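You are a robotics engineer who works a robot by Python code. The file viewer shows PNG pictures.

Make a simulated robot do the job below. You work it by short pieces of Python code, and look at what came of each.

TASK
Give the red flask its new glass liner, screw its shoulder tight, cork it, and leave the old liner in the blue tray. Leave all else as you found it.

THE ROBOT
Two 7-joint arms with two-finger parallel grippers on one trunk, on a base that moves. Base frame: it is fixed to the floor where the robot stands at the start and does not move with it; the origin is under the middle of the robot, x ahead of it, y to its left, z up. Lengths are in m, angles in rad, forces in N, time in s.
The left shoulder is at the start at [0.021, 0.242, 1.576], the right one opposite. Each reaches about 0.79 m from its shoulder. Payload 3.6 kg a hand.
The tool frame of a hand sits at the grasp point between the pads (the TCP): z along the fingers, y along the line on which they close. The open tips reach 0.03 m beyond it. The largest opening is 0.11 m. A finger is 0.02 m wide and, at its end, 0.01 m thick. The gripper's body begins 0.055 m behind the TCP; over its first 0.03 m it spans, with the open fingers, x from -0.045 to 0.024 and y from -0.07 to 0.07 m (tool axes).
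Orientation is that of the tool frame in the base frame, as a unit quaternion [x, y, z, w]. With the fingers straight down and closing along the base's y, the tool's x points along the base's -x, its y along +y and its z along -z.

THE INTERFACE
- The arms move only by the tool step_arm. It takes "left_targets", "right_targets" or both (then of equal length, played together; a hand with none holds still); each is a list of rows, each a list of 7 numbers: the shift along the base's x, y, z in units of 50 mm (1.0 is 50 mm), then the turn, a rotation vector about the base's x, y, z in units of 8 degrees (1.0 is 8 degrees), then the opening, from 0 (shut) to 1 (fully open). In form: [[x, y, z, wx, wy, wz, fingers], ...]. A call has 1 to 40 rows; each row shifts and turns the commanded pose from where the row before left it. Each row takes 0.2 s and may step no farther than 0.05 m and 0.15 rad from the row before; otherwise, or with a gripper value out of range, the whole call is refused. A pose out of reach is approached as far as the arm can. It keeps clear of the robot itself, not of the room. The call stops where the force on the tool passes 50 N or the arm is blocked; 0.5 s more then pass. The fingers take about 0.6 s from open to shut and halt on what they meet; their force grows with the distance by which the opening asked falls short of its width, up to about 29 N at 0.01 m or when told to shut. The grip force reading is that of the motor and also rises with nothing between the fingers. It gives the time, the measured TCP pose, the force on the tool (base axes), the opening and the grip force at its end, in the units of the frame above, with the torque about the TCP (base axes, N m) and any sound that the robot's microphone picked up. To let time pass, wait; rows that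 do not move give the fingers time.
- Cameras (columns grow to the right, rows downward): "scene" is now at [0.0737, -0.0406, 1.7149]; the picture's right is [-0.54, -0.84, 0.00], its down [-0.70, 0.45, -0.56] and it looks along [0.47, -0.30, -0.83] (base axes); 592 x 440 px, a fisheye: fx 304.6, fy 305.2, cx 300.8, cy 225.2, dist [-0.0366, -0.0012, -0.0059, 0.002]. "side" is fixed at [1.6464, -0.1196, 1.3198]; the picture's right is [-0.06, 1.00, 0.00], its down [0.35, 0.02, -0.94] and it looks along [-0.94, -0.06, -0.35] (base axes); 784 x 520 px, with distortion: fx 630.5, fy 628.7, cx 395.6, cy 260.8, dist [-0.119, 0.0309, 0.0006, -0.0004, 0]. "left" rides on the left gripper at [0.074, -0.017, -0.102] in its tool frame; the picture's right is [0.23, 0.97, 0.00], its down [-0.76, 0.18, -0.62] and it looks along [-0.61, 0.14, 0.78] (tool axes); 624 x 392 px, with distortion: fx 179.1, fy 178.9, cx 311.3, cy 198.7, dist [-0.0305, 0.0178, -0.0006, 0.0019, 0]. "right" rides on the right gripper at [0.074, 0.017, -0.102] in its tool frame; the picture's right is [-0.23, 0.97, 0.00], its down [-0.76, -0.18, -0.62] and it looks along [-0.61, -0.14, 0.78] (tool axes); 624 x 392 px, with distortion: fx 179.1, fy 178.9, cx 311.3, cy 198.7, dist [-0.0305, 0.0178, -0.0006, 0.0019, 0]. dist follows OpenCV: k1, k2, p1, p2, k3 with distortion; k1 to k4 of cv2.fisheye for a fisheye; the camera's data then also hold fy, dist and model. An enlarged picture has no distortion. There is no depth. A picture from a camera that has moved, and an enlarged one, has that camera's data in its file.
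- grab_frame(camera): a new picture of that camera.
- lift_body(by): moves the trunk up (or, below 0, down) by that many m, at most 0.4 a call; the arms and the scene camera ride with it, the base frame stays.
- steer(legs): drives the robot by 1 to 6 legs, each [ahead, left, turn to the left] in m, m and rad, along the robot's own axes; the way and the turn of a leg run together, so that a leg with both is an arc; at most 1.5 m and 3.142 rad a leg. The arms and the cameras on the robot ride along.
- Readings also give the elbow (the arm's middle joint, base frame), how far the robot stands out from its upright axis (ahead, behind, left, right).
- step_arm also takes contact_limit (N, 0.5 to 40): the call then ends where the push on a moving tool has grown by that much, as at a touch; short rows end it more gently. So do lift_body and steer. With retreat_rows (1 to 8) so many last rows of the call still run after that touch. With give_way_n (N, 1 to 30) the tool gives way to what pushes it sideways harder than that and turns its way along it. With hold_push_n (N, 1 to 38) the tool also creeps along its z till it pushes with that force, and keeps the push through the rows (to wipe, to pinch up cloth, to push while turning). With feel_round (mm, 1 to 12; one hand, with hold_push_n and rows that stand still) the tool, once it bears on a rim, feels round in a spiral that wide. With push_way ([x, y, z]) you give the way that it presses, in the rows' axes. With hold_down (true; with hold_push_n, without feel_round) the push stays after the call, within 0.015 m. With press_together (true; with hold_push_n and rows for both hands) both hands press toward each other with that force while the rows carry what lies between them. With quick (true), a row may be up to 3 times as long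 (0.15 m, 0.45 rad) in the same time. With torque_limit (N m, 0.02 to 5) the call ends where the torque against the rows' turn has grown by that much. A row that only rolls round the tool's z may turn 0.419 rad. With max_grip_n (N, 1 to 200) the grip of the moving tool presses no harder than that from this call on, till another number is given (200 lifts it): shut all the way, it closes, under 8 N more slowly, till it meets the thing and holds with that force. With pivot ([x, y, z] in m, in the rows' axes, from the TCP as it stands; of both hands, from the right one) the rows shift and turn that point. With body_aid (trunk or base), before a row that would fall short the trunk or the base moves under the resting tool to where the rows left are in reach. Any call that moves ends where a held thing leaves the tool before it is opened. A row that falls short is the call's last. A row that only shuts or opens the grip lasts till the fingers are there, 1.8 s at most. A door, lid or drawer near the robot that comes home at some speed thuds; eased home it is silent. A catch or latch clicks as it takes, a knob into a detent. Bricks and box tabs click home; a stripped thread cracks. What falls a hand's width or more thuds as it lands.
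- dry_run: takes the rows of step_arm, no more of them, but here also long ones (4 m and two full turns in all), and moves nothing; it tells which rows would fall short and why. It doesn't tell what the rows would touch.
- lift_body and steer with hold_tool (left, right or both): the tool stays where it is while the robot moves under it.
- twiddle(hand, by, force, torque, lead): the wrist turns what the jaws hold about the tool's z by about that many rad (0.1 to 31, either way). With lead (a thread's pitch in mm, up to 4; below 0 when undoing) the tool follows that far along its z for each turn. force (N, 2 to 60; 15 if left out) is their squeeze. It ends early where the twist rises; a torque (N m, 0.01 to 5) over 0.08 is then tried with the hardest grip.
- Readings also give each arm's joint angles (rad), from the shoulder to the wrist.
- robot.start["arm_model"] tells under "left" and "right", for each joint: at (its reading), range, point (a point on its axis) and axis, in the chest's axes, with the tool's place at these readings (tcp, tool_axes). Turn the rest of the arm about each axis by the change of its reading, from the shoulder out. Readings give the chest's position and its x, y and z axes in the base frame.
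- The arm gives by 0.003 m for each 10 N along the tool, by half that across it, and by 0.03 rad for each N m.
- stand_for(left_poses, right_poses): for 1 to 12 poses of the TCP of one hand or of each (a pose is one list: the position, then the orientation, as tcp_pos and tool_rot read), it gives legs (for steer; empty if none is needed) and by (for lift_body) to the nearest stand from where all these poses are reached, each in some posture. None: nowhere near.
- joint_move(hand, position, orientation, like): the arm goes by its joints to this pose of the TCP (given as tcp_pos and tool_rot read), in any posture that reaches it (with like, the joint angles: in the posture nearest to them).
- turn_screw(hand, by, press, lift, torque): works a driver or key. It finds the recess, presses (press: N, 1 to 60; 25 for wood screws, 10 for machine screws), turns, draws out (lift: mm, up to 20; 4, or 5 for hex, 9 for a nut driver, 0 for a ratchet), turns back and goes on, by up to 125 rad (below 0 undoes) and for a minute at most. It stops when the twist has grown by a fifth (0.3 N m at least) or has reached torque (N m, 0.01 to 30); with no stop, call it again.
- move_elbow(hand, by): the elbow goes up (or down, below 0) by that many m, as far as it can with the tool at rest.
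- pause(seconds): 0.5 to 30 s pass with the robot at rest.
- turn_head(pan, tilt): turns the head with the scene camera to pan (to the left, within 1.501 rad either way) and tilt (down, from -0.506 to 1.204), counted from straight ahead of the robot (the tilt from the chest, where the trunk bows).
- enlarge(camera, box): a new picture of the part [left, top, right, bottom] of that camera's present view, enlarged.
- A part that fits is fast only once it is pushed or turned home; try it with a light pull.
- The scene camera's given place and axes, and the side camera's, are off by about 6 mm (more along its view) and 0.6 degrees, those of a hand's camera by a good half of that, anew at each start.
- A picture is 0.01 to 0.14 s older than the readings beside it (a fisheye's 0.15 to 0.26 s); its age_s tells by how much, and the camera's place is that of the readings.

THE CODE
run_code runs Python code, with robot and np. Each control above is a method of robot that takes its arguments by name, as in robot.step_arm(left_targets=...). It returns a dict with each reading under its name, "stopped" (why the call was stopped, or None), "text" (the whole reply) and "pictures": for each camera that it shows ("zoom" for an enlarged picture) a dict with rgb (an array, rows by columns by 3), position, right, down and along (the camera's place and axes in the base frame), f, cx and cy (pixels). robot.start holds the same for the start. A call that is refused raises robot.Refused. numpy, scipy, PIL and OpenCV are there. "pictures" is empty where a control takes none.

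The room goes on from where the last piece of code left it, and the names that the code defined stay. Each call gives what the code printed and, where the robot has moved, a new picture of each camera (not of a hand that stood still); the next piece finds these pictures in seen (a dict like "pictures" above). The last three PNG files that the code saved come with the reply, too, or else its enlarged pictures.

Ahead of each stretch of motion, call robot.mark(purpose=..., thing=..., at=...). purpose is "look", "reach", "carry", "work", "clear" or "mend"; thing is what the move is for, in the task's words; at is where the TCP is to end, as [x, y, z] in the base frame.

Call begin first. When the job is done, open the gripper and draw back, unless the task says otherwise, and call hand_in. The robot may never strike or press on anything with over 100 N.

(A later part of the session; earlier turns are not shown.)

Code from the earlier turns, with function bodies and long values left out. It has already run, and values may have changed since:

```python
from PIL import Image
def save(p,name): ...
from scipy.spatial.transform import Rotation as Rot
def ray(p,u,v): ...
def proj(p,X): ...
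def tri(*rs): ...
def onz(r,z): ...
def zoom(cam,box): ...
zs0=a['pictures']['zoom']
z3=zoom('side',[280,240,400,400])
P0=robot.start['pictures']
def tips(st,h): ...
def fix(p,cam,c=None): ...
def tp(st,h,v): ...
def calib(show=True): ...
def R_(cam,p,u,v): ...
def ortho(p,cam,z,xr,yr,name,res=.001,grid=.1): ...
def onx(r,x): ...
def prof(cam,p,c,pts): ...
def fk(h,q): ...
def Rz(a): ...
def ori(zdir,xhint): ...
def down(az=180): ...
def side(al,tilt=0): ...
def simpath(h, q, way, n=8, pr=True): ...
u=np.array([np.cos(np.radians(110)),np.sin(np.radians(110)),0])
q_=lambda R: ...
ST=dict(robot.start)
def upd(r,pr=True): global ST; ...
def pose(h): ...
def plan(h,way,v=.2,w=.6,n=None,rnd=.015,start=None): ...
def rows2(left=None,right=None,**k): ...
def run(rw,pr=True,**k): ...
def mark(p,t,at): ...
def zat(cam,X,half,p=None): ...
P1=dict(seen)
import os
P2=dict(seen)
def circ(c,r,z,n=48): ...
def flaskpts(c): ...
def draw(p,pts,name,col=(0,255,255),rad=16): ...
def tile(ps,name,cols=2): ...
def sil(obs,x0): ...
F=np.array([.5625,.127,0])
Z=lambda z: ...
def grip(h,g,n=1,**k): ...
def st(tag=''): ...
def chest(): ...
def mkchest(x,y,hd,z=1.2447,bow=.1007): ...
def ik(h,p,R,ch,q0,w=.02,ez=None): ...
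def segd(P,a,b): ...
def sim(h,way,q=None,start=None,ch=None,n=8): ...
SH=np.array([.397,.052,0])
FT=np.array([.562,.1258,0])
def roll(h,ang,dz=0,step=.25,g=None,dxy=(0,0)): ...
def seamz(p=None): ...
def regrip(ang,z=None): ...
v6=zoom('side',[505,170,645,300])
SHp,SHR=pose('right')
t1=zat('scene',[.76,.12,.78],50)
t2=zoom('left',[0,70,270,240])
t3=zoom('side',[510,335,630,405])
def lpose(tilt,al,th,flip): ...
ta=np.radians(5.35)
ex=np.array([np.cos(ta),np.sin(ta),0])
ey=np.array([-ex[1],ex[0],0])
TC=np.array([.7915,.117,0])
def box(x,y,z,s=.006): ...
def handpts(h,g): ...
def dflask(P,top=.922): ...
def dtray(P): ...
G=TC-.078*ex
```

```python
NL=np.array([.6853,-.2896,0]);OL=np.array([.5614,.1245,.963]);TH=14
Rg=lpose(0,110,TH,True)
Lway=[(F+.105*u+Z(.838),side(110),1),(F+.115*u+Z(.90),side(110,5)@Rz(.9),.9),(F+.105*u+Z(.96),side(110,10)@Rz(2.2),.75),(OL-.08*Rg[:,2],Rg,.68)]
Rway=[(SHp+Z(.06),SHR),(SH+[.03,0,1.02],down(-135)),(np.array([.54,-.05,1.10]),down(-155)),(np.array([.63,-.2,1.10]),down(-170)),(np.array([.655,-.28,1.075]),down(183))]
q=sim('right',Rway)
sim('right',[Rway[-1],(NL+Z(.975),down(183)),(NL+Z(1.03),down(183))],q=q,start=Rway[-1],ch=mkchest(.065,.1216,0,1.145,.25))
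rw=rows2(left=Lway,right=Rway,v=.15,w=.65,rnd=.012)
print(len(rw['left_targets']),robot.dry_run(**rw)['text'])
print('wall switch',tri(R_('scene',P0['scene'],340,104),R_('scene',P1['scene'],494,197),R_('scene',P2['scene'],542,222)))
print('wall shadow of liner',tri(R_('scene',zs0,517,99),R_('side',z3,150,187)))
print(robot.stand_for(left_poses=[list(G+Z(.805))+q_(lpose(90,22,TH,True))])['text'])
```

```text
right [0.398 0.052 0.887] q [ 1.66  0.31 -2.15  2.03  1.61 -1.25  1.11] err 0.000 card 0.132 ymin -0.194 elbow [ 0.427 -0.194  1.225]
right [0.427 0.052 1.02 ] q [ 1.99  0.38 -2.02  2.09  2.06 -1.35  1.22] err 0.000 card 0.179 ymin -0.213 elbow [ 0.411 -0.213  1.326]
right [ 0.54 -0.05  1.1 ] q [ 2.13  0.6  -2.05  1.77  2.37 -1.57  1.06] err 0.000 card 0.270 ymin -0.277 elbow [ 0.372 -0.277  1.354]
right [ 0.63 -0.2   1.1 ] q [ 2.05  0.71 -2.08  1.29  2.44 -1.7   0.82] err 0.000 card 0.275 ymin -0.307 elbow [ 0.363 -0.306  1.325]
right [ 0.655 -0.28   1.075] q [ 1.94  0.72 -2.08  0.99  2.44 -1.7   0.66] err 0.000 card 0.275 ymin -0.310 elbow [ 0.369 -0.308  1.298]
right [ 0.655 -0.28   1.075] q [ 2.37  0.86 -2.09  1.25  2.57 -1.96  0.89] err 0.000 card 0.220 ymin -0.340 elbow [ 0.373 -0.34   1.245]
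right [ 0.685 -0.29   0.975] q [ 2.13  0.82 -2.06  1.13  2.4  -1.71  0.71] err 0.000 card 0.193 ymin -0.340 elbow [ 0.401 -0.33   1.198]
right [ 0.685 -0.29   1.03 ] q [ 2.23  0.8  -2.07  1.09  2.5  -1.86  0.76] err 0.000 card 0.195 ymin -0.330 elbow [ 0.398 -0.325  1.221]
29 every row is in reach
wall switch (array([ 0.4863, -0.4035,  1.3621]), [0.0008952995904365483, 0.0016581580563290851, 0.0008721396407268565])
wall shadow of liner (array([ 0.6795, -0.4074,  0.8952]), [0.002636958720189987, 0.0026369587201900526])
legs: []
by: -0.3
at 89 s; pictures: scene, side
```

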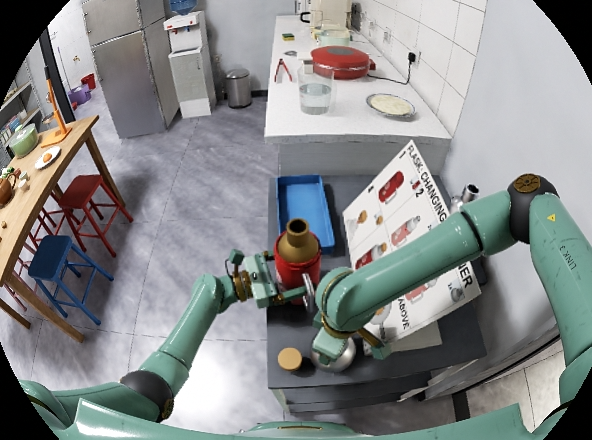

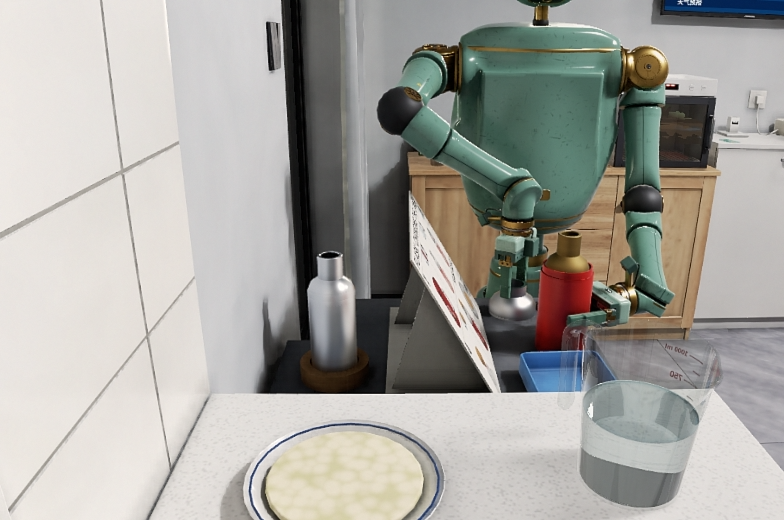

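```python
mark('clear','red flask',pose('left')[0])
grip('left',1.0);st('left open')
Rway=[(SHp+Z(.06),SHR),(SH+[.03,0,1.02],down(-135)),(np.array([.52,-.02,1.095]),down(-155)),(np.array([.62,-.11,1.095]),down(-170))]
rw=rows2(left=Lway,right=Rway,v=.15,w=.65,rnd=.012)
mark('reach','old liner',OL-.08*Rg[:,2])
run(rw,False);st('pre')
if not ST['stopped']:
    upd(robot.lift_body(by=-.10,hold_tool='both'))
```

```text
left open t 89.8 stop: None
   left [0.5588, 0.1345, 0.8314] [0.579, -0.406, 0.58, 0.404] F [0.7, 0.5, 0.1] M [0.01, -0.01, 0.0] gap 0.1095 0.2 q7 1.532 elb [0.2355, 0.3583, 0.9525]
   right [0.3973, 0.0525, 0.827] [-0.498, 0.867, -0.001, 0.002] F [-0.7, -0.7, -0.7] M [0.0, -0.02, 0.01] gap 0.0723 0.1 q7 1.079 elb [0.4223, -0.1888, 1.1775]
pre t 96.0 stop: None
   left [0.5348, 0.1962, 0.9825] [0.452, 0.645, -0.353, 0.505] F [-0.1, 0.4, 0.9] M [0.02, -0.02, 0.01] gap 0.0755 0.1 q7 -0.595 elb [0.1965, 0.3765, 0.9401]
   right [0.6171, -0.112, 1.0936] [-0.085, 0.996, 0.001, 0.003] F [1.0, 0.5, -0.2] M [-0.02, 0.04, 0.01] gap 0.0723 0.1 q7 1.009 elb [0.3814, -0.2733, 1.3339]
time_s: 98.1
left_tcp_pos: [0.5359, 0.1965, 0.9823]
left_tool_rot: [0.452, 0.645, -0.354, 0.504]
left_wrist_force: [-0.4, 0.5, 0.1]
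left_moment: [0.02, -0.01, 0.02]
left_finger_gap: 0.0755
left_finger_force: 0.1
left_joint angles: [0.408, 0.148, -0.063, 2.147, 1.738, -1.66, -0.173]
left_elbow: [0.2493, 0.4058, 0.8464]
right_tcp_pos: [0.6191, -0.1116, 1.0944]
right_tool_rot: [-0.086, 0.996, 0.001, 0.003]
right_wrist_force: [0.4, -0.3, 0.0]
right_moment: [0.04, 0.03, 0.01]
right_finger_gap: 0.0723
right_finger_force: 0.0
right_joint angles: [2.367, 0.614, -2.066, 1.464, 2.642, -1.833, 1.121]
right_elbow: [0.3794, -0.28, 1.2875]
trunk travel left (down, up): [-0.259, 0.504]
robot x, y, heading: [0.065, 0.1216, 0.003]
stands out: [0.605, 0.326, 0.34, 0.478]
chest position: [0.1355, 0.1191, 1.1465]
chest axes: [[0.9824, 0.0, -0.1869], [0.0, 1.0, 0.0], [0.1869, 0.0, 0.9824]]
head pan, tilt: [-0.002, 0.85]
stops so far: 1
at 98 s; pictures: scene, right, left, side
```

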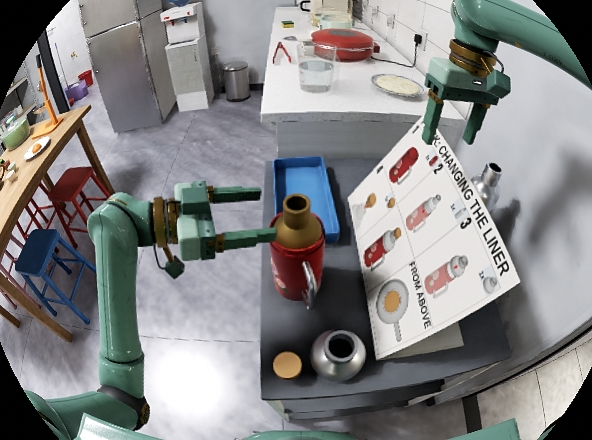

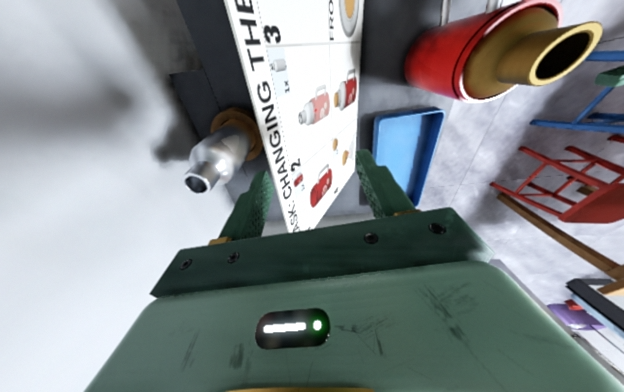

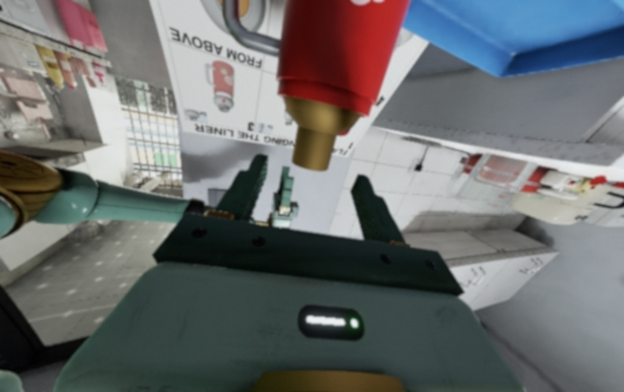

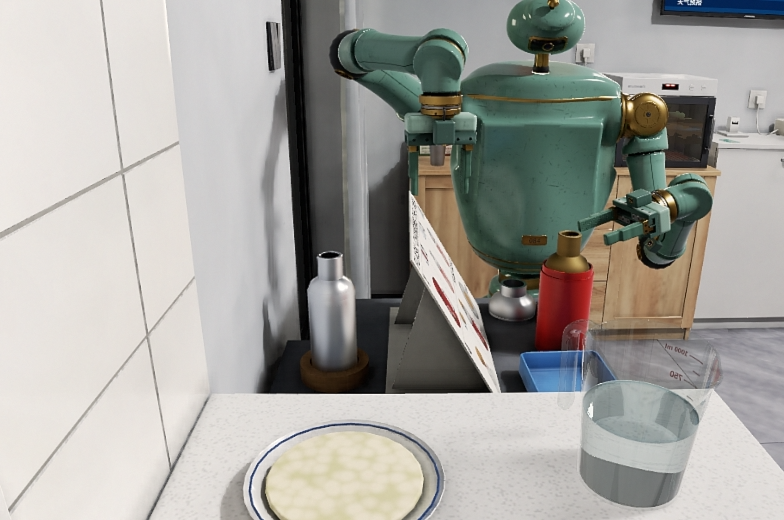

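```python
S7=dict(ST);P7=dict(seen)
a1=zoom('left',[230,60,420,200]);a2=zoom('right',[160,95,290,205]);a3=zat('scene',NL+Z(.95),45,P7['scene']);a4=zat('scene',F+Z(.94),45,P7['scene'])
lp=lambda c,zt:np.vstack([circ(c,.021,zt,32),circ(c,.021,zt-.037,32),circ(c,.039,zt-.062)])
draw(fix(a1,'left'),np.vstack([lp(OL,.98),circ(FT,.0453,.922)]),'a.png');draw(fix(a2,'right'),lp(NL,.976),'b.png');draw(fix(a3,'scene'),lp(NL,.976),'c.png');draw(fix(a4,'scene'),np.vstack([lp(OL,.98),circ(FT,.0453,.922)]),'d.png')
tile([np.array(Image.open(n+'.png')) for n in 'abcd'],'e.png')
for n in 'abcd':os.remove(n+'.png')
def LP(neck,tilt,al):
    R=lpose(tilt,al,TH,True);return (np.array(neck)-.012*R[:,2],R)
way=[LP(OL,0,110),LP(OL+Z(.19),0,110),LP(G+Z(1.12),15,110),LP(G+Z(.96),40,95),LP(G+Z(.88),65,55),LP(G+Z(.794),90,22)]
sim('left',way)
print(robot.dry_run(left_targets=plan('left',way,n=40))['text'])
```

```text
tile 624 592
left [0.557 0.135 0.966] q [ 0.44 -0.01 -0.17  2.02  1.54 -1.61 -0.26] err 0.000 card 0.389 ymin 0.352 elbow [0.26  0.352 0.848]
left [0.557 0.135 1.156] q [ 0.97  0.09 -0.24  2.1   1.69 -1.79  0.4 ] err 0.000 card 0.395 ymin 0.356 elbow [0.393 0.383 0.941]
left [0.709 0.121 1.122] q [ 1.08 -0.09 -0.11  1.46  1.53 -1.56 -0.46] err 0.000 card 0.410 ymin 0.330 elbow [0.415 0.33  0.971]
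left [0.711 0.121 0.962] q [ 0.92 -0.11 -0.04  1.16  1.69 -1.59 -1.42] err 0.000 card 0.389 ymin 0.327 elbow [0.384 0.327 0.933]
left [0.714 0.119 0.888] q [ 1.17 -0.09 -0.26  0.77  1.52 -1.79 -1.9 ] err 0.000 card 0.359 ymin 0.325 elbow [0.428 0.325 0.994]
left [0.711 0.113 0.805] q [ 1.09 -0.12 -0.64  0.89  0.97 -1.59 -1.98] err 0.000 card 0.259 ymin 0.307 elbow [0.41  0.307 0.97 ]
every row is in reach
at 98 s; pictures: scene, side, e.png
```

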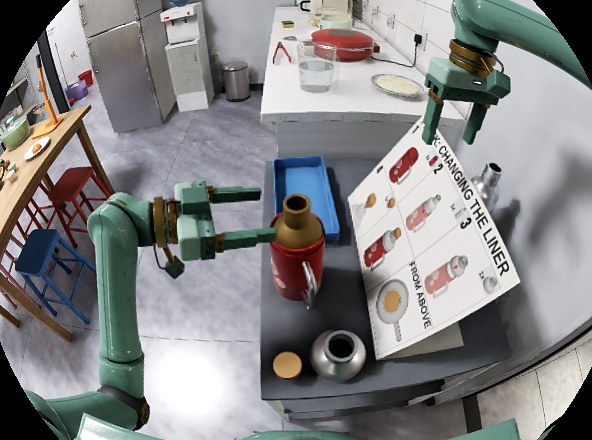

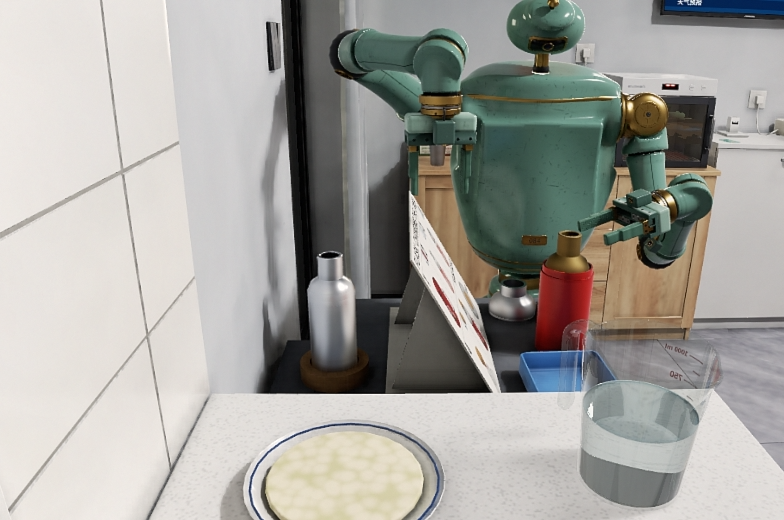

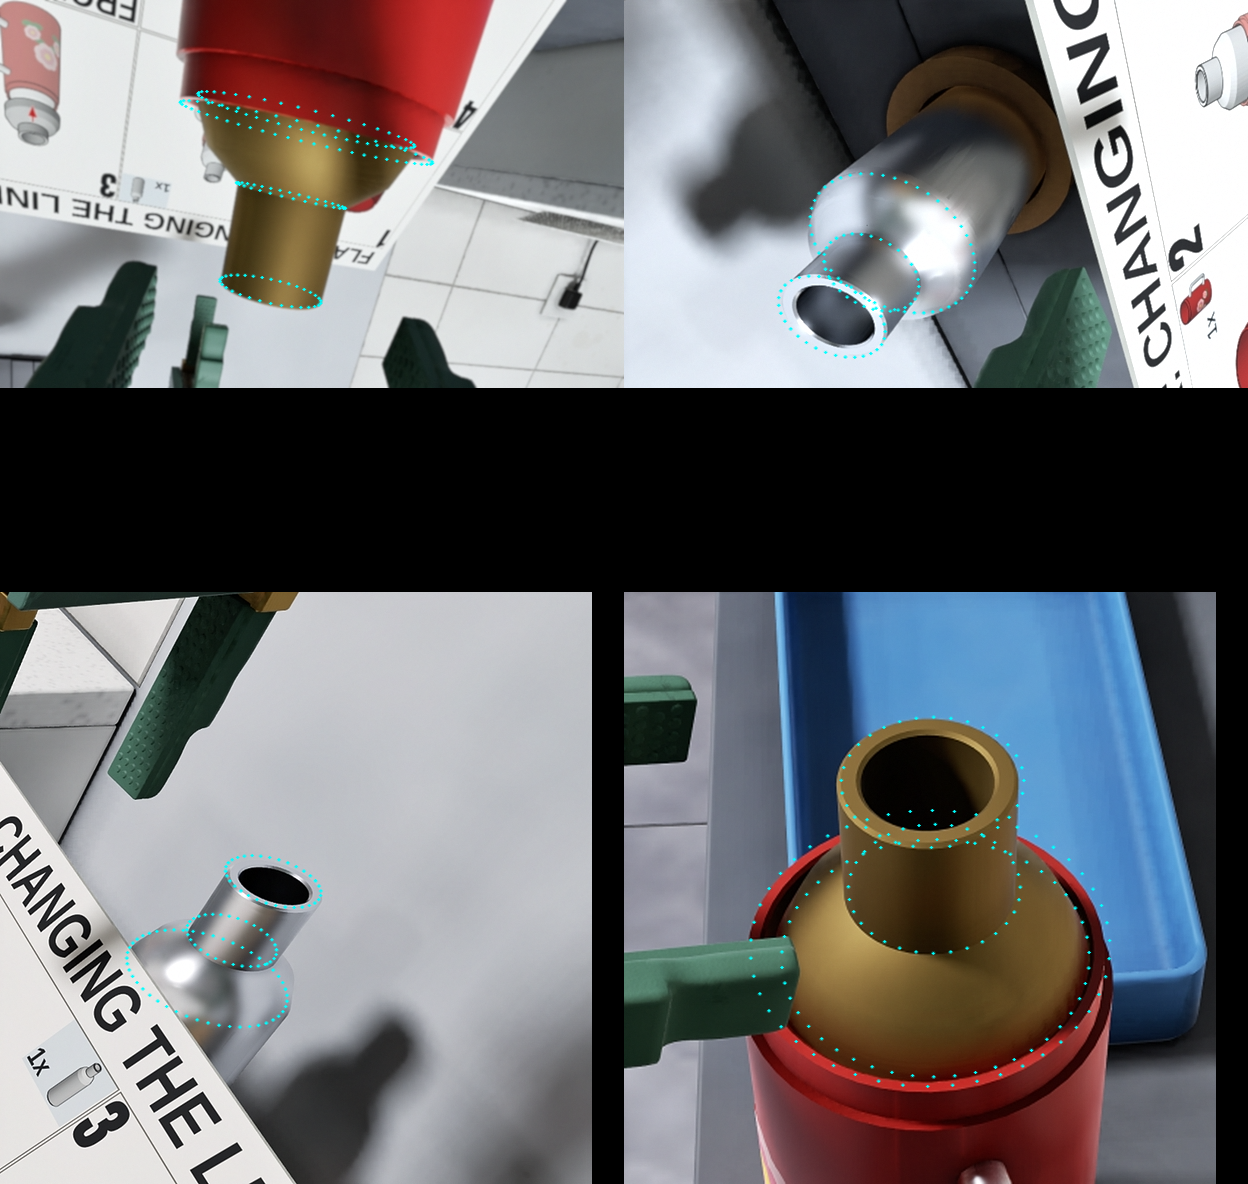

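```python
OL=np.array([.5612,.1248,.963]);pg,Rg=LP(OL,0,110)
mark('reach','old liner',pg)
run({'left_targets':plan('left',[(pg,Rg,.56)],v=.08)+[[0,0,0,0,0,0,.48],[0,0,0,0,0,0,.42]]},False);st('at neck')
grip('left',0,max_grip_n=22);st('shut')
p,R=pose('left');OLg=(p.copy(),R.copy())
mark('carry','old liner',p+Z(.19))
run({'left_targets':plan('left',[(p+[0,.0007,.02],)],v=.025)},False,contact_limit=7);st('first lift')
b1=zoom('side',[500,210,650,360])
```

```text
at neck t 100.1 stop: None
   left [0.5566, 0.136, 0.967] [0.45, 0.646, -0.353, 0.505] F [-1.0, 0.3, 0.3] M [0.05, -0.01, -0.02] gap 0.0464 0.1 q7 -0.253 elb [0.2579, 0.3561, 0.8484]
   right [0.6187, -0.1115, 1.0947] [-0.086, 0.996, 0.0, 0.003] F [0.3, 0.4, 0.3] M [-0.01, 0.02, 0.0] gap 0.0723 0.0 q7 1.121 elb [0.3863, -0.2794, 1.2855]
shut t 100.7 stop: None
   left [0.5569, 0.1362, 0.9669] [0.45, 0.646, -0.353, 0.506] F [2.0, -1.0, 0.9] M [0.02, -0.03, 0.03] gap 0.042 20.6 q7 -0.255 elb [0.2579, 0.3561, 0.8484]
   right [0.6188, -0.1115, 1.0947] [-0.086, 0.996, 0.0, 0.003] F [0.1, -0.5, 0.2] M [0.02, 0.01, -0.04] gap 0.0723 0.0 q7 1.121 elb [0.3863, -0.2794, 1.2855]
first lift t 102.6 stop: None
   left [0.5556, 0.136, 0.9858] [0.45, 0.646, -0.352, 0.505] F [0.9, 0.0, -3.2] M [0.02, -0.04, -0.01] gap 0.0419 20.2 q7 -0.175 elb [0.27, 0.3589, 0.8549]
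   right [0.619, -0.1114, 1.0946] [-0.086, 0.996, 0.0, 0.003] F [0.2, -0.1, 0.2] M [-0.01, -0.04, -0.01] gap 0.0723 0.3 q7 1.121 elb [0.3863, -0.2794, 1.2855]
at 103 s; pictures: scene, left, side, 133_zoom.png
```

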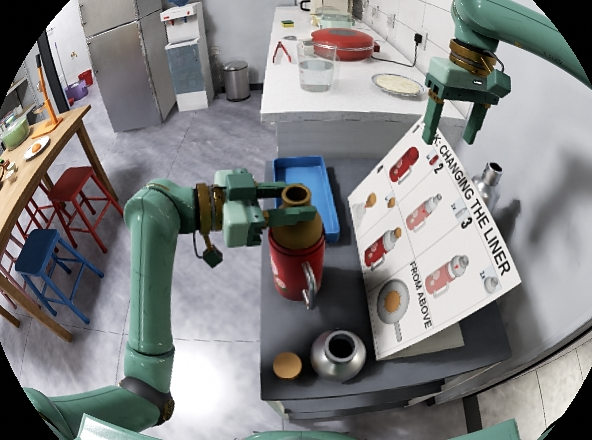

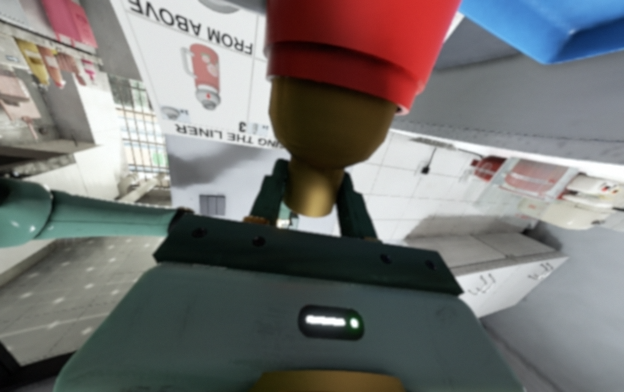

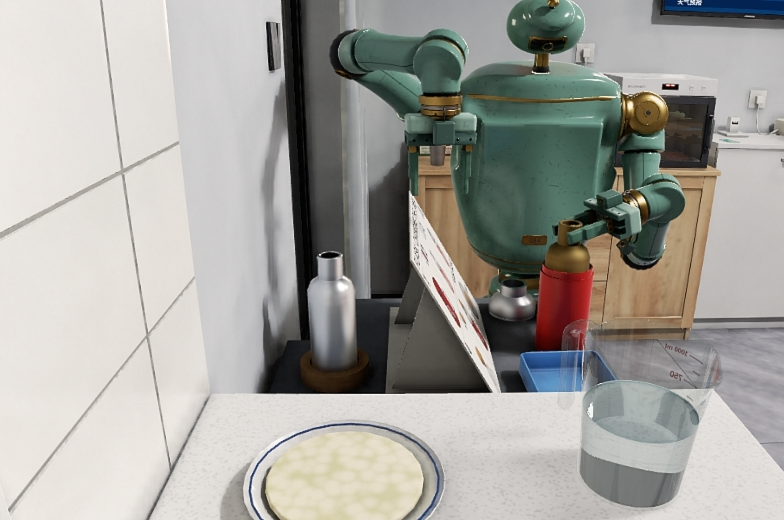

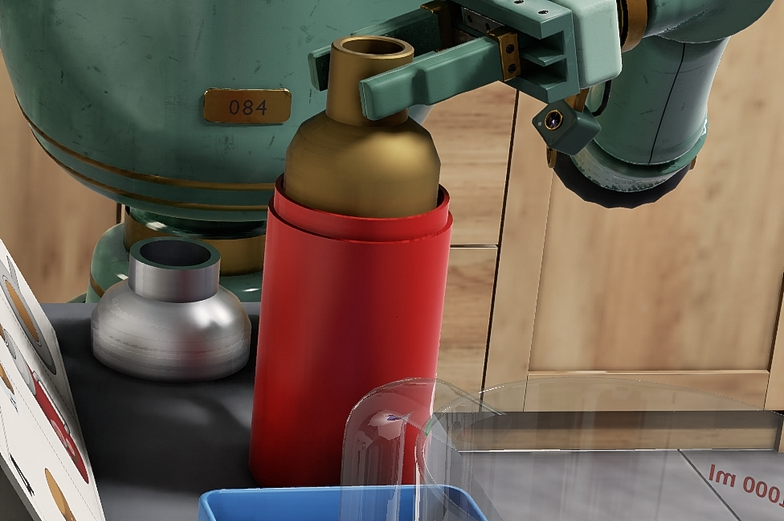

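```python
p,R=pose('left');top=np.array([.5575,.1372,1.157])
mark('carry','old liner',top)
run({'left_targets':plan('left',[([.5575,.1372,1.0],),(top,)],v=.07,rnd=0)+[[0]*7]*2},False);st('out')
b2=zoom('side',[480,110,660,300]);b3=zoom('left',[180,0,480,230])
```

```text
out t 105.9 stop: None
   left [0.5575, 0.137, 1.1593] [0.451, 0.646, -0.351, 0.506] F [-0.4, 0.1, -3.4] M [0.06, -0.02, -0.01] gap 0.0419 20.3 q7 0.408 elb [0.3945, 0.3866, 0.9443]
   right [0.619, -0.1115, 1.0945] [-0.086, 0.996, 0.0, 0.003] F [0.5, -0.2, -0.5] M [0.02, 0.02, -0.03] gap 0.0723 0.0 q7 1.121 elb [0.3863, -0.2794, 1.2855]
at 106 s; pictures: scene, left, side, 136_zoom.png, 137_zoom.png
```

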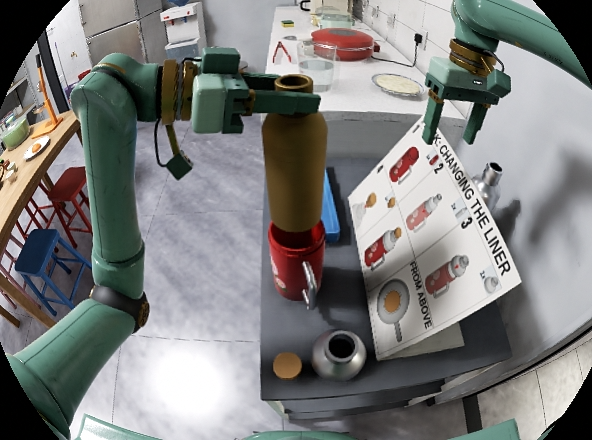

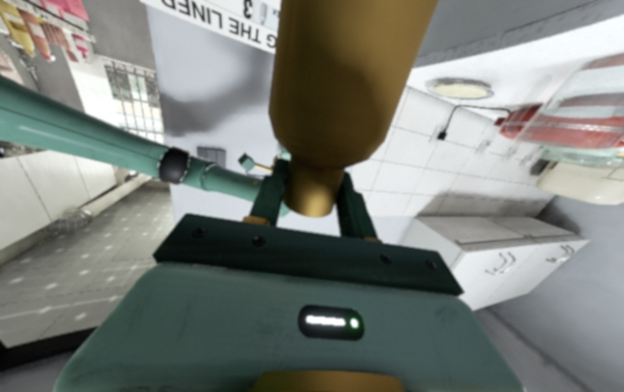

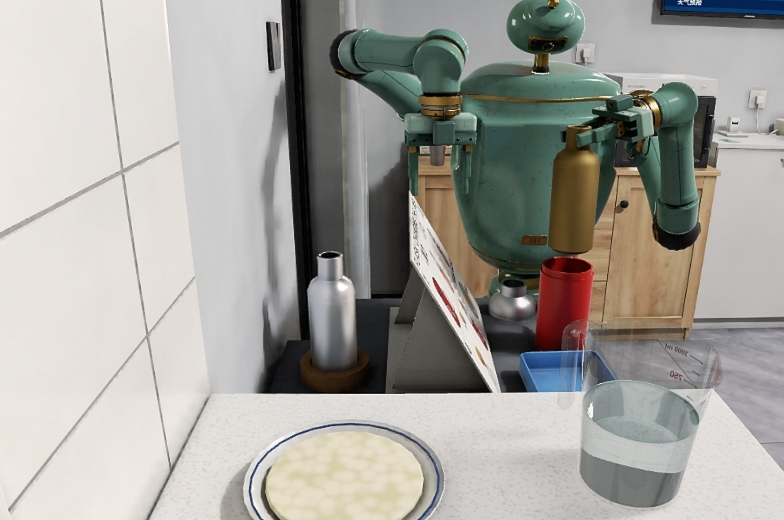

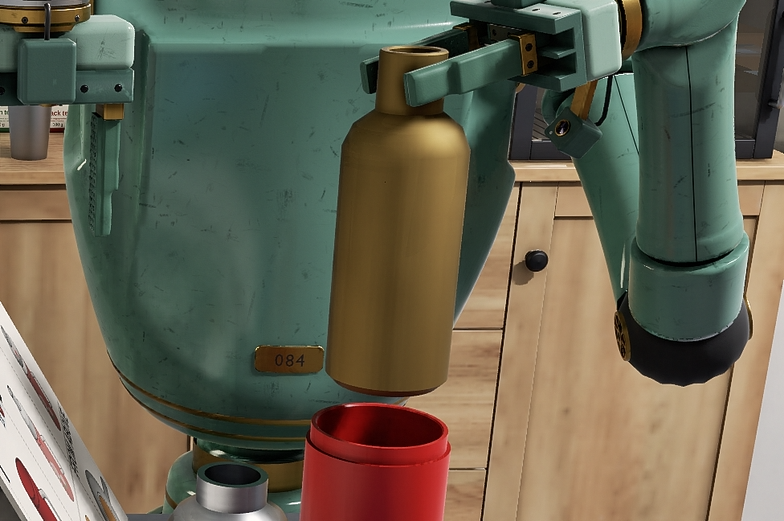

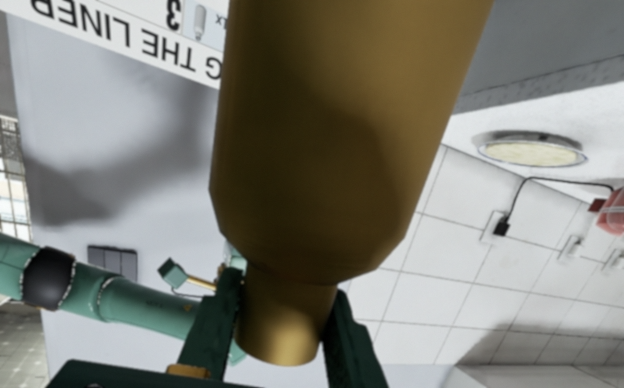

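```python
p,R=pose('left');c_=p+.012*R[:,2]
prof('side',b2,c_,dict(top=(381,49),l=(327,370),r=(447,378),bl=(338,384),br=(434,390)))
def front(cam,pic,uv,c,r):
    o,dd=R_(cam,pic,*uv);oc=o[:2]-np.array(c[:2]);A=dd[:2]@dd[:2];B=oc@dd[:2];t=(-B-np.sqrt(B*B-A*(oc@oc-r*r)))/A;return o+t*dd
zb_=front('side',b2,(386,397),c_,.031)[2];drop=p[2]-zb_;print('bottom',zb_,'drop',drop)
TS=TC-.01*ex
R2=Rz(np.radians(12))@lpose(0,110,TH,True);pe=TS-.012*R2[:,2];pe[2]=.754+drop
rw={'left_targets':plan('left',[([.70,.128,1.162],),([pe[0],pe[1],1.10],R2),(pe+Z(.018),)],v=.13,rnd=.02)}
print(pe,robot.dry_run(**rw)['text'])
assert .2<drop<.225
mark('carry','old liner',pe)
run(rw,False);st('over tray')
b4=zat('scene',TS+Z(.85),55)
```

```text
top r 0.021 z 1.1716
l r 0.0376 z 0.9564
r r 0.0403 z 0.9579
bl r 0.0296 z 0.947
br r 0.0329 z 0.9486
bottom 0.9508955788263784 drop 0.20840442117362157
[0.7754 0.1259 0.9624] every row is in reach
over tray t 109.6 stop: None
   left [0.7757, 0.1281, 0.9779] [0.384, 0.688, -0.298, 0.538] F [-0.2, -0.3, -2.4] M [0.01, 0.01, 0.0] gap 0.0419 19.9 q7 -0.649 elb [0.3982, 0.3222, 0.956]
   right [0.6191, -0.1115, 1.0945] [-0.086, 0.996, 0.001, 0.003] F [0.2, -0.6, 0.0] M [-0.02, 0.01, -0.02] gap 0.0723 0.1 q7 1.121 elb [0.3863, -0.2794, 1.2855]
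at 110 s; pictures: scene, left, side, 142_zoom.png
```

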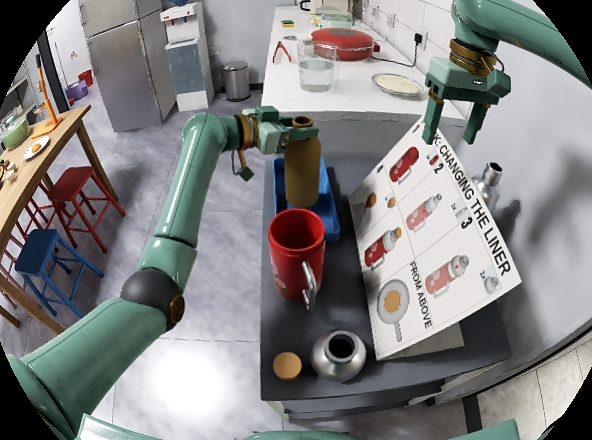

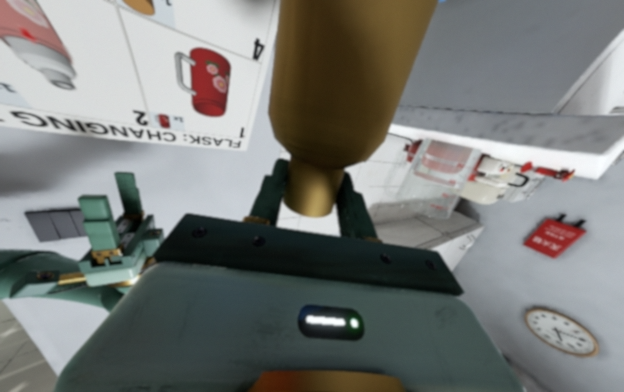

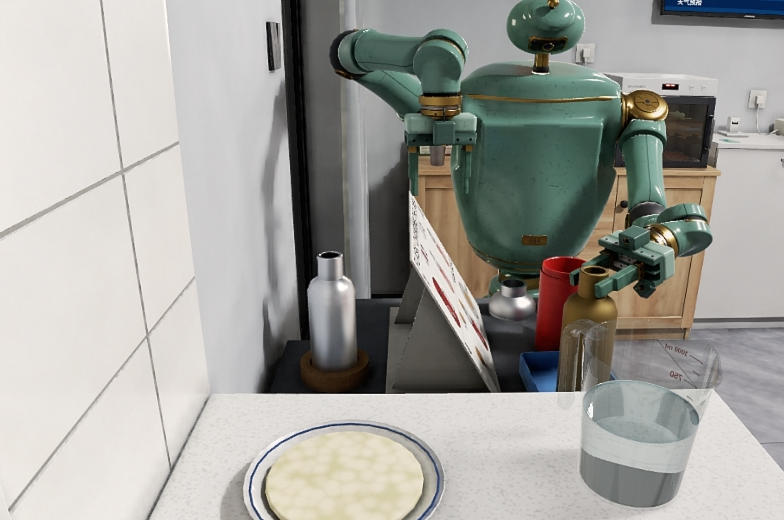

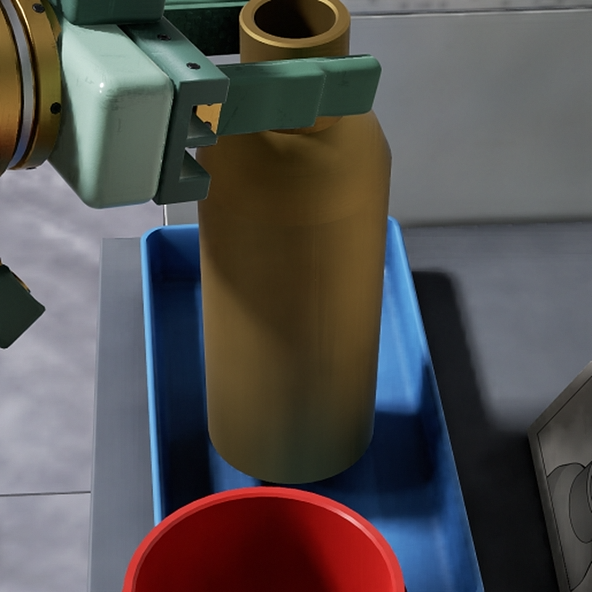

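```python
p,R=pose('left')
mark('carry','old liner',pe)
run({'left_targets':plan('left',[([p[0],p[1],.954],)],v=.012)},False,contact_limit=3.5);st('down')
```

```text
down t 112.2 stop: stopped in row 11 (left hand): the force on the tool changed by as much as was asked; the commanded pose now lies on the row's line, as far along as the tool got
   left [0.7748, 0.1264, 0.9627] [0.384, 0.687, -0.299, 0.539] F [0.6, 0.6, 0.0] M [-0.01, -0.04, 0.03] gap 0.0419 19.7 q7 -0.707 elb [0.3929, 0.3222, 0.9494]
   right [0.6189, -0.1114, 1.0945] [-0.086, 0.996, 0.0, 0.003] F [0.3, -0.6, 0.3] M [-0.04, -0.03, 0.0] gap 0.0723 0.1 q7 1.121 elb [0.3863, -0.2794, 1.2855]
   > stopped in row 11 (left hand): the force on the tool changed by as much as was asked; the commanded pose now lies on the row's line, as far along as the tool got
at 112 s; pictures: scene, left, side
```

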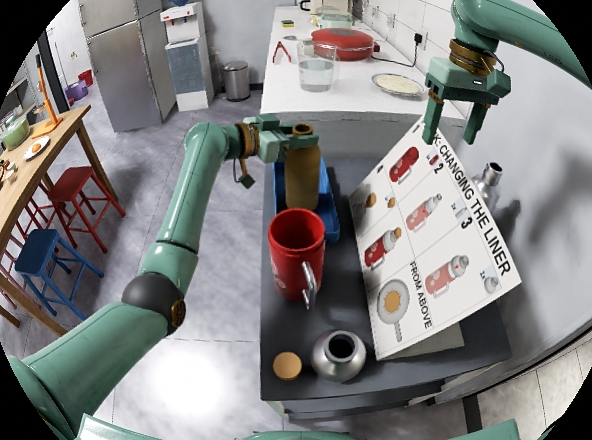

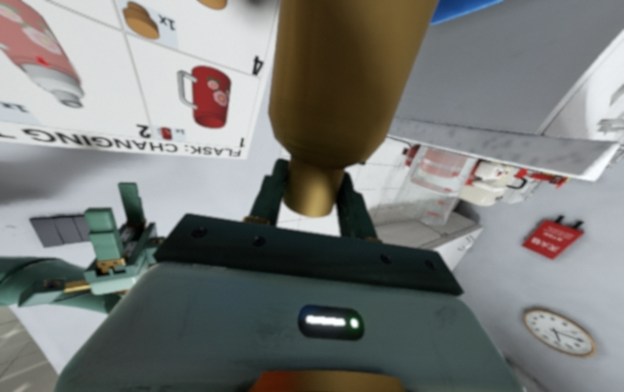

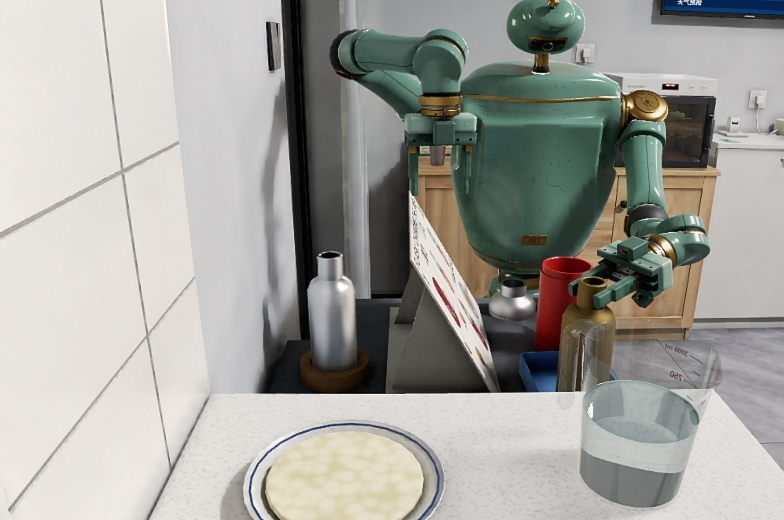

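```python
mark('clear','old liner',pose('left')[0])
run({'left_targets':[[0,0,0,0,0,0,g] for g in(.42,.5,.65,.8)]},False,max_grip_n=200);st('open')
p,R=pose('left');OLD=p+.012*R[:,2]
Lway=[(p-.085*R[:,2],R,.9),(np.array([.66,.255,.97]),side(115,10)@Rz(2.2),1),(np.array([.56,.255,.90]),side(110,4)@Rz(.8),1),(F+.11*u+Z(.835),side(110),1)]
def rowposes(h,rows):
    p,R=pose(h);o=[]
    for r_ in rows:
        p=p+np.array(r_[:3])*.05;R=Rot.from_rotvec(np.array(r_[3:6])*np.radians(8)).as_matrix()@R;o.append((p,R,r_[6]*.11))
    return o
def dcyl(P,c,r,top):
    return np.hypot(np.maximum(np.hypot(P[:,0]-c[0],P[:,1]-c[1])-r,0),np.maximum(P[:,2]-top,0)).min()
def lcheck(rows):
    o=[]
    for p,R,g in rowposes('left',rows):
        P=handpts('left',g)@R.T+p;o.append([dflask(P),dtray(P),min(dcyl(P,OLD,.021,.977),dcyl(P,OLD,.039,.925))])
    print('flask, tray, old liner',np.min(o,0),np.argmin(o,0))
lcheck(plan('left',Lway));sim('left',[w_[:2] for w_ in Lway])
for dz in(0,.03):
  for az in(183,205):
    q,e,pts=ik('right',*pose('right'),chest(),np.array(ST['right_joint angles']),ez=ST['right_elbow'][2]+dz);print(dz,az)
    Rd=down(az)
    w1_=[(NL+[-.005,.01,1.07],Rd),(NL+Z(.973),Rd),(NL+Z(1.02),Rd),(np.array([.63,-.275,1.05]),Rd)]
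    q=sim('right',w1_,q)
    sim('right',[(np.array([.63,-.275,1.15]),Rd),(np.array([.60,-.245,1.265]),Rd),(np.array([.585,-.1,1.265]),Rd),(FT+Z(1.19),Rd),(FT+Z(.98),Rd)],q,start=(np.array([.63,-.275,1.15]),Rd),ch=mkchest(.065,.1216,0))
```

```text
open t 113.3 stop: None
   left [0.7748, 0.126, 0.9613] [0.384, 0.69, -0.301, 0.535] F [0.2, -0.1, 0.0] M [0.03, 0.01, 0.0] gap 0.0881 0.0 q7 -0.693 elb [0.3957, 0.3259, 0.9471]
   right [0.6189, -0.1115, 1.0946] [-0.086, 0.996, 0.0, 0.003] F [-0.7, 0.1, 0.1] M [-0.01, 0.01, 0.01] gap 0.0723 0.2 q7 1.121 elb [0.3863, -0.2794, 1.2855]
flask, tray, old liner [0.0431 0.035  0.0231] [24 29  0]
left [0.732 0.196 0.982] q [ 0.85  0.03 -0.06  1.41  1.49 -1.41 -0.47] err 0.000 card 0.386 ymin 0.327 elbow [0.37  0.368 0.915]
left [0.66  0.255 0.97 ] q [ 0.65  0.21 -0.01  1.63  1.83 -1.52  0.44] err 0.000 card 0.424 ymin 0.375 elbow [0.318 0.425 0.883]
left [0.56  0.255 0.9  ] q [ 0.29  0.35 -0.07  1.81  2.08 -1.32  1.52] err 0.000 card 0.472 ymin 0.430 elbow [0.214 0.465 0.853]
left [0.525 0.23  0.835] q [ 0.16  0.34 -0.17  1.72  2.19 -1.19  1.96] err 0.000 card 0.432 ymin 0.460 elbow [0.175 0.46  0.846]
0 183
right [ 0.68 -0.28  1.07] q [ 2.2   0.69 -2.07  0.94  2.6  -1.96  0.76] err 0.000 card 0.216 ymin -0.306 elbow [ 0.393 -0.302  1.239]
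right [ 0.685 -0.29   0.973] q [ 2.02  0.73 -2.07  0.98  2.44 -1.71  0.64] err 0.000 card 0.195 ymin -0.312 elbow [ 0.399 -0.312  1.195]
right [ 0.685 -0.29   1.02 ] q [ 2.1   0.72 -2.07  0.95  2.51 -1.83  0.68] err 0.000 card 0.196 ymin -0.312 elbow [ 0.397 -0.308  1.215]
right [ 0.63  -0.275  1.05 ] q [ 2.29  0.88 -2.11  1.33  2.51 -1.87  0.89] err 0.000 card 0.209 ymin -0.348 elbow [ 0.35  -0.348  1.239]
right [ 0.63  -0.275  1.15 ] q [ 2.13  0.77 -2.11  1.11  2.55 -1.87  0.79] err 0.000 card 0.322 ymin -0.319 elbow [ 0.344 -0.319  1.338]
right [ 0.6   -0.245  1.265] q [ 2.39  0.71 -2.16  1.13  2.82 -2.14  0.99] err 0.000 card 0.325 ymin -0.319 elbow [ 0.323 -0.305  1.396]
right [ 0.585 -0.1    1.265] q [ 2.42  0.52 -2.12  1.32  2.86 -1.98  1.24] err 0.000 card 0.346 ymin -0.301 elbow [ 0.341 -0.252  1.424]
right [0.562 0.126 1.19 ] q [ 2.27  0.03 -2.05  1.24  2.8  -1.69  1.46] err 0.000 card 0.341 ymin -0.239 elbow [ 0.388 -0.104  1.408]
right [0.562 0.126 0.98 ] q [ 1.92 -0.01 -2.2   1.32  2.36 -1.24  1.42] err 0.000 card 0.283 ymin -0.107 elbow [ 0.428 -0.094  1.302]
0 205
right [ 0.68 -0.28  1.07] q [ 2.16  0.71 -1.98  0.94  2.56 -2.01  0.41] err 0.000 card 0.212 ymin -0.309 elbow [ 0.393 -0.305  1.231]
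right [ 0.685 -0.29   0.973] q [ 1.98  0.75 -1.97  0.98  2.39 -1.76  0.29] err 0.000 card 0.191 ymin -0.315 elbow [ 0.398 -0.315  1.186]
right [ 0.685 -0.29   1.02 ] q [ 2.06  0.73 -1.97  0.95  2.47 -1.88  0.33] err 0.000 card 0.192 ymin -0.315 elbow [ 0.397 -0.311  1.207]
right [ 0.63  -0.275  1.05 ] q [ 2.23  0.9  -2.01  1.33  2.48 -1.93  0.55] err 0.000 card 0.206 ymin -0.351 elbow [ 0.351 -0.351  1.229]
right [ 0.63  -0.275  1.15 ] q [ 2.09  0.79 -2.01  1.11  2.51 -1.92  0.45] err 0.000 card 0.318 ymin -0.323 elbow [ 0.345 -0.323  1.328]
right [ 0.6   -0.245  1.265] q [ 2.34  0.73 -2.07  1.13  2.79 -2.2   0.66] err 0.000 card 0.322 ymin -0.322 elbow [ 0.326 -0.308  1.388]
right [ 0.585 -0.1    1.265] q [ 2.37  0.54 -2.05  1.32  2.84 -2.03  0.91] err 0.000 card 0.343 ymin -0.305 elbow [ 0.345 -0.257  1.415]
right [0.562 0.126 1.19 ] q [ 2.23  0.05 -1.98  1.24  2.76 -1.74  1.12] err 0.000 card 0.337 ymin -0.244 elbow [ 0.393 -0.109  1.399]
right [0.562 0.126 0.98 ] q [ 1.87  0.03 -2.13  1.32  2.3  -1.3   1.08] err 0.000 card 0.273 ymin -0.113 elbow [ 0.431 -0.103  1.29 ]
0.03 183
right [ 0.68 -0.28  1.07] q [ 2.29  0.64 -2.32  0.94  2.73 -1.84  0.65] err 0.000 card 0.224 ymin -0.293 elbow [ 0.391 -0.292  1.26 ]
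right [ 0.685 -0.29   0.973] q [ 2.12  0.68 -2.32  0.98  2.57 -1.59  0.55] err 0.000 card 0.199 ymin -0.301 elbow [ 0.401 -0.301  1.216]
right [ 0.685 -0.29   1.02 ] q [ 2.2   0.66 -2.31  0.95  2.65 -1.72  0.59] err 0.000 card 0.203 ymin -0.301 elbow [ 0.397 -0.298  1.236]
right [ 0.63  -0.275  1.05 ] q [ 2.42  0.81 -2.37  1.33  2.59 -1.71  0.77] err 0.000 card 0.217 ymin -0.335 elbow [ 0.348 -0.335  1.268]
right [ 0.63  -0.275  1.15 ] q [ 2.24  0.71 -2.35  1.11  2.66 -1.74  0.68] err 0.000 card 0.331 ymin -0.307 elbow [ 0.343 -0.307  1.361]
right [ 0.6   -0.245  1.265] q [ 2.45  0.67 -2.3   1.13  2.86 -2.05  0.9 ] err 0.000 card 0.334 ymin -0.307 elbow [ 0.319 -0.297  1.41 ]
right [ 0.585 -0.1    1.265] q [ 2.42  0.51 -2.13  1.32  2.86 -1.98  1.23] err 0.000 card 0.348 ymin -0.293 elbow [ 0.341 -0.252  1.424]
right [0.562 0.126 1.19 ] q [ 2.27  0.03 -2.05  1.24  2.8  -1.69  1.46] err 0.000 card 0.341 ymin -0.239 elbow [ 0.388 -0.103  1.408]
right [0.562 0.126 0.98 ] q [ 1.92 -0.01 -2.2   1.32  2.36 -1.23  1.42] err 0.000 card 0.283 ymin -0.106 elbow [ 0.428 -0.094  1.302]
0.03 205
right [ 0.68 -0.28  1.07] q [ 2.26  0.66 -2.22  0.94  2.67 -1.88  0.31] err 0.000 card 0.221 ymin -0.298 elbow [ 0.392 -0.296  1.252]
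right [ 0.685 -0.29   0.973] q [ 2.09  0.7  -2.22  0.98  2.52 -1.64  0.21] err 0.000 card 0.199 ymin -0.306 elbow [ 0.4   -0.306  1.208]
right [ 0.685 -0.29   1.02 ] q [ 2.16  0.69 -2.21  0.95  2.59 -1.76  0.24] err 0.000 card 0.201 ymin -0.306 elbow [ 0.397 -0.302  1.228]
right [ 0.63  -0.275  1.05 ] q [ 2.37  0.84 -2.27  1.33  2.56 -1.77  0.44] err 0.000 card 0.214 ymin -0.341 elbow [ 0.349 -0.341  1.256]
right [ 0.63  -0.275  1.15 ] q [ 2.2   0.74 -2.26  1.11  2.61 -1.79  0.34] err 0.000 card 0.327 ymin -0.313 elbow [ 0.343 -0.313  1.352]
right [ 0.6   -0.245  1.265] q [ 2.45  0.68 -2.29  1.13  2.86 -2.06  0.53] err 0.000 card 0.331 ymin -0.312 elbow [ 0.319 -0.298  1.409]
right [ 0.585 -0.1    1.265] q [ 2.42  0.51 -2.13  1.32  2.86 -1.98  0.85] err 0.000 card 0.348 ymin -0.293 elbow [ 0.341 -0.252  1.424]
right [0.562 0.126 1.19 ] q [ 2.27  0.03 -2.05  1.24  2.8  -1.69  1.07] err 0.000 card 0.341 ymin -0.239 elbow [ 0.388 -0.103  1.408]
right [0.562 0.126 0.98 ] q [ 1.92 -0.01 -2.2   1.32  2.36 -1.23  1.03] err 0.000 card 0.283 ymin -0.106 elbow [ 0.428 -0.094  1.302]
at 113 s; pictures: scene, left, side
```

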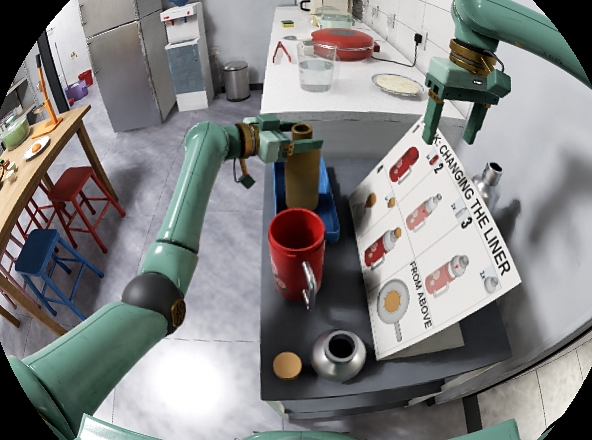

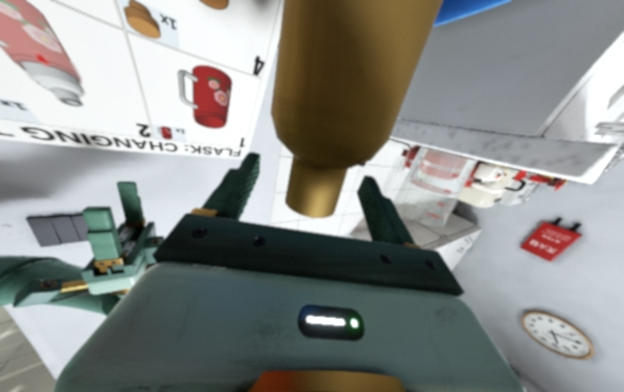

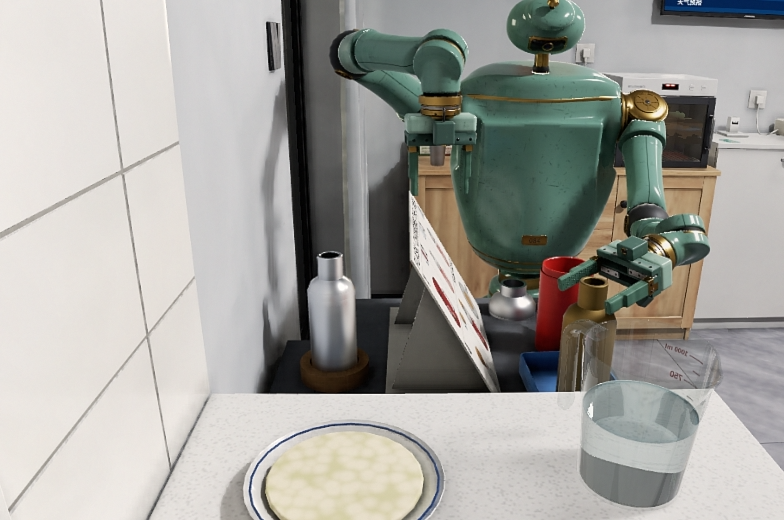

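```python
NL=np.array([.6848,-.2897,0]);Rd=down(183)
rw=rows2(left=Lway,right=[(NL+[-.012,.02,1.085],Rd),(NL+Z(1.035),),(NL+Z(.9745),)],v=.13,w=.65,rnd=.012)
print(len(rw['left_targets']),robot.dry_run(**rw)['text']);lcheck(rw['left_targets'])
mark('reach','new glass liner',NL+Z(.9745))
run(rw,False);st('at new liner')
d1=zoom('right',[215,90,425,240]);d2=zoom('side',[280,215,380,300])
draw(fix(d1,'right'),np.vstack([lp(NL,.976),tips(ST,'right')]),'a.png');draw(fix(d2,'side'),np.vstack([lp(NL,.976),tips(ST,'right')]),'b.png')
```

```text
29 every row is in reach
flask, tray, old liner [0.0431 0.035  0.022 ] [23 28  0]
at new liner t 119.5 stop: None
   left [0.5256, 0.2322, 0.8352] [0.58, -0.41, 0.574, 0.407] F [-0.2, -0.8, -0.1] M [0.02, 0.01, 0.0] gap 0.1081 0.1 q7 2.0 elb [0.1789, 0.4525, 0.8423]
   right [0.685, -0.2895, 0.9739] [-0.028, 1.0, -0.002, -0.002] F [0.1, -0.2, 0.1] M [-0.01, 0.01, -0.03] gap 0.0723 0.0 q7 0.677 elb [0.396, -0.3137, 1.1853]
at 120 s; pictures: scene, right, left, side, a.png, b.png
```

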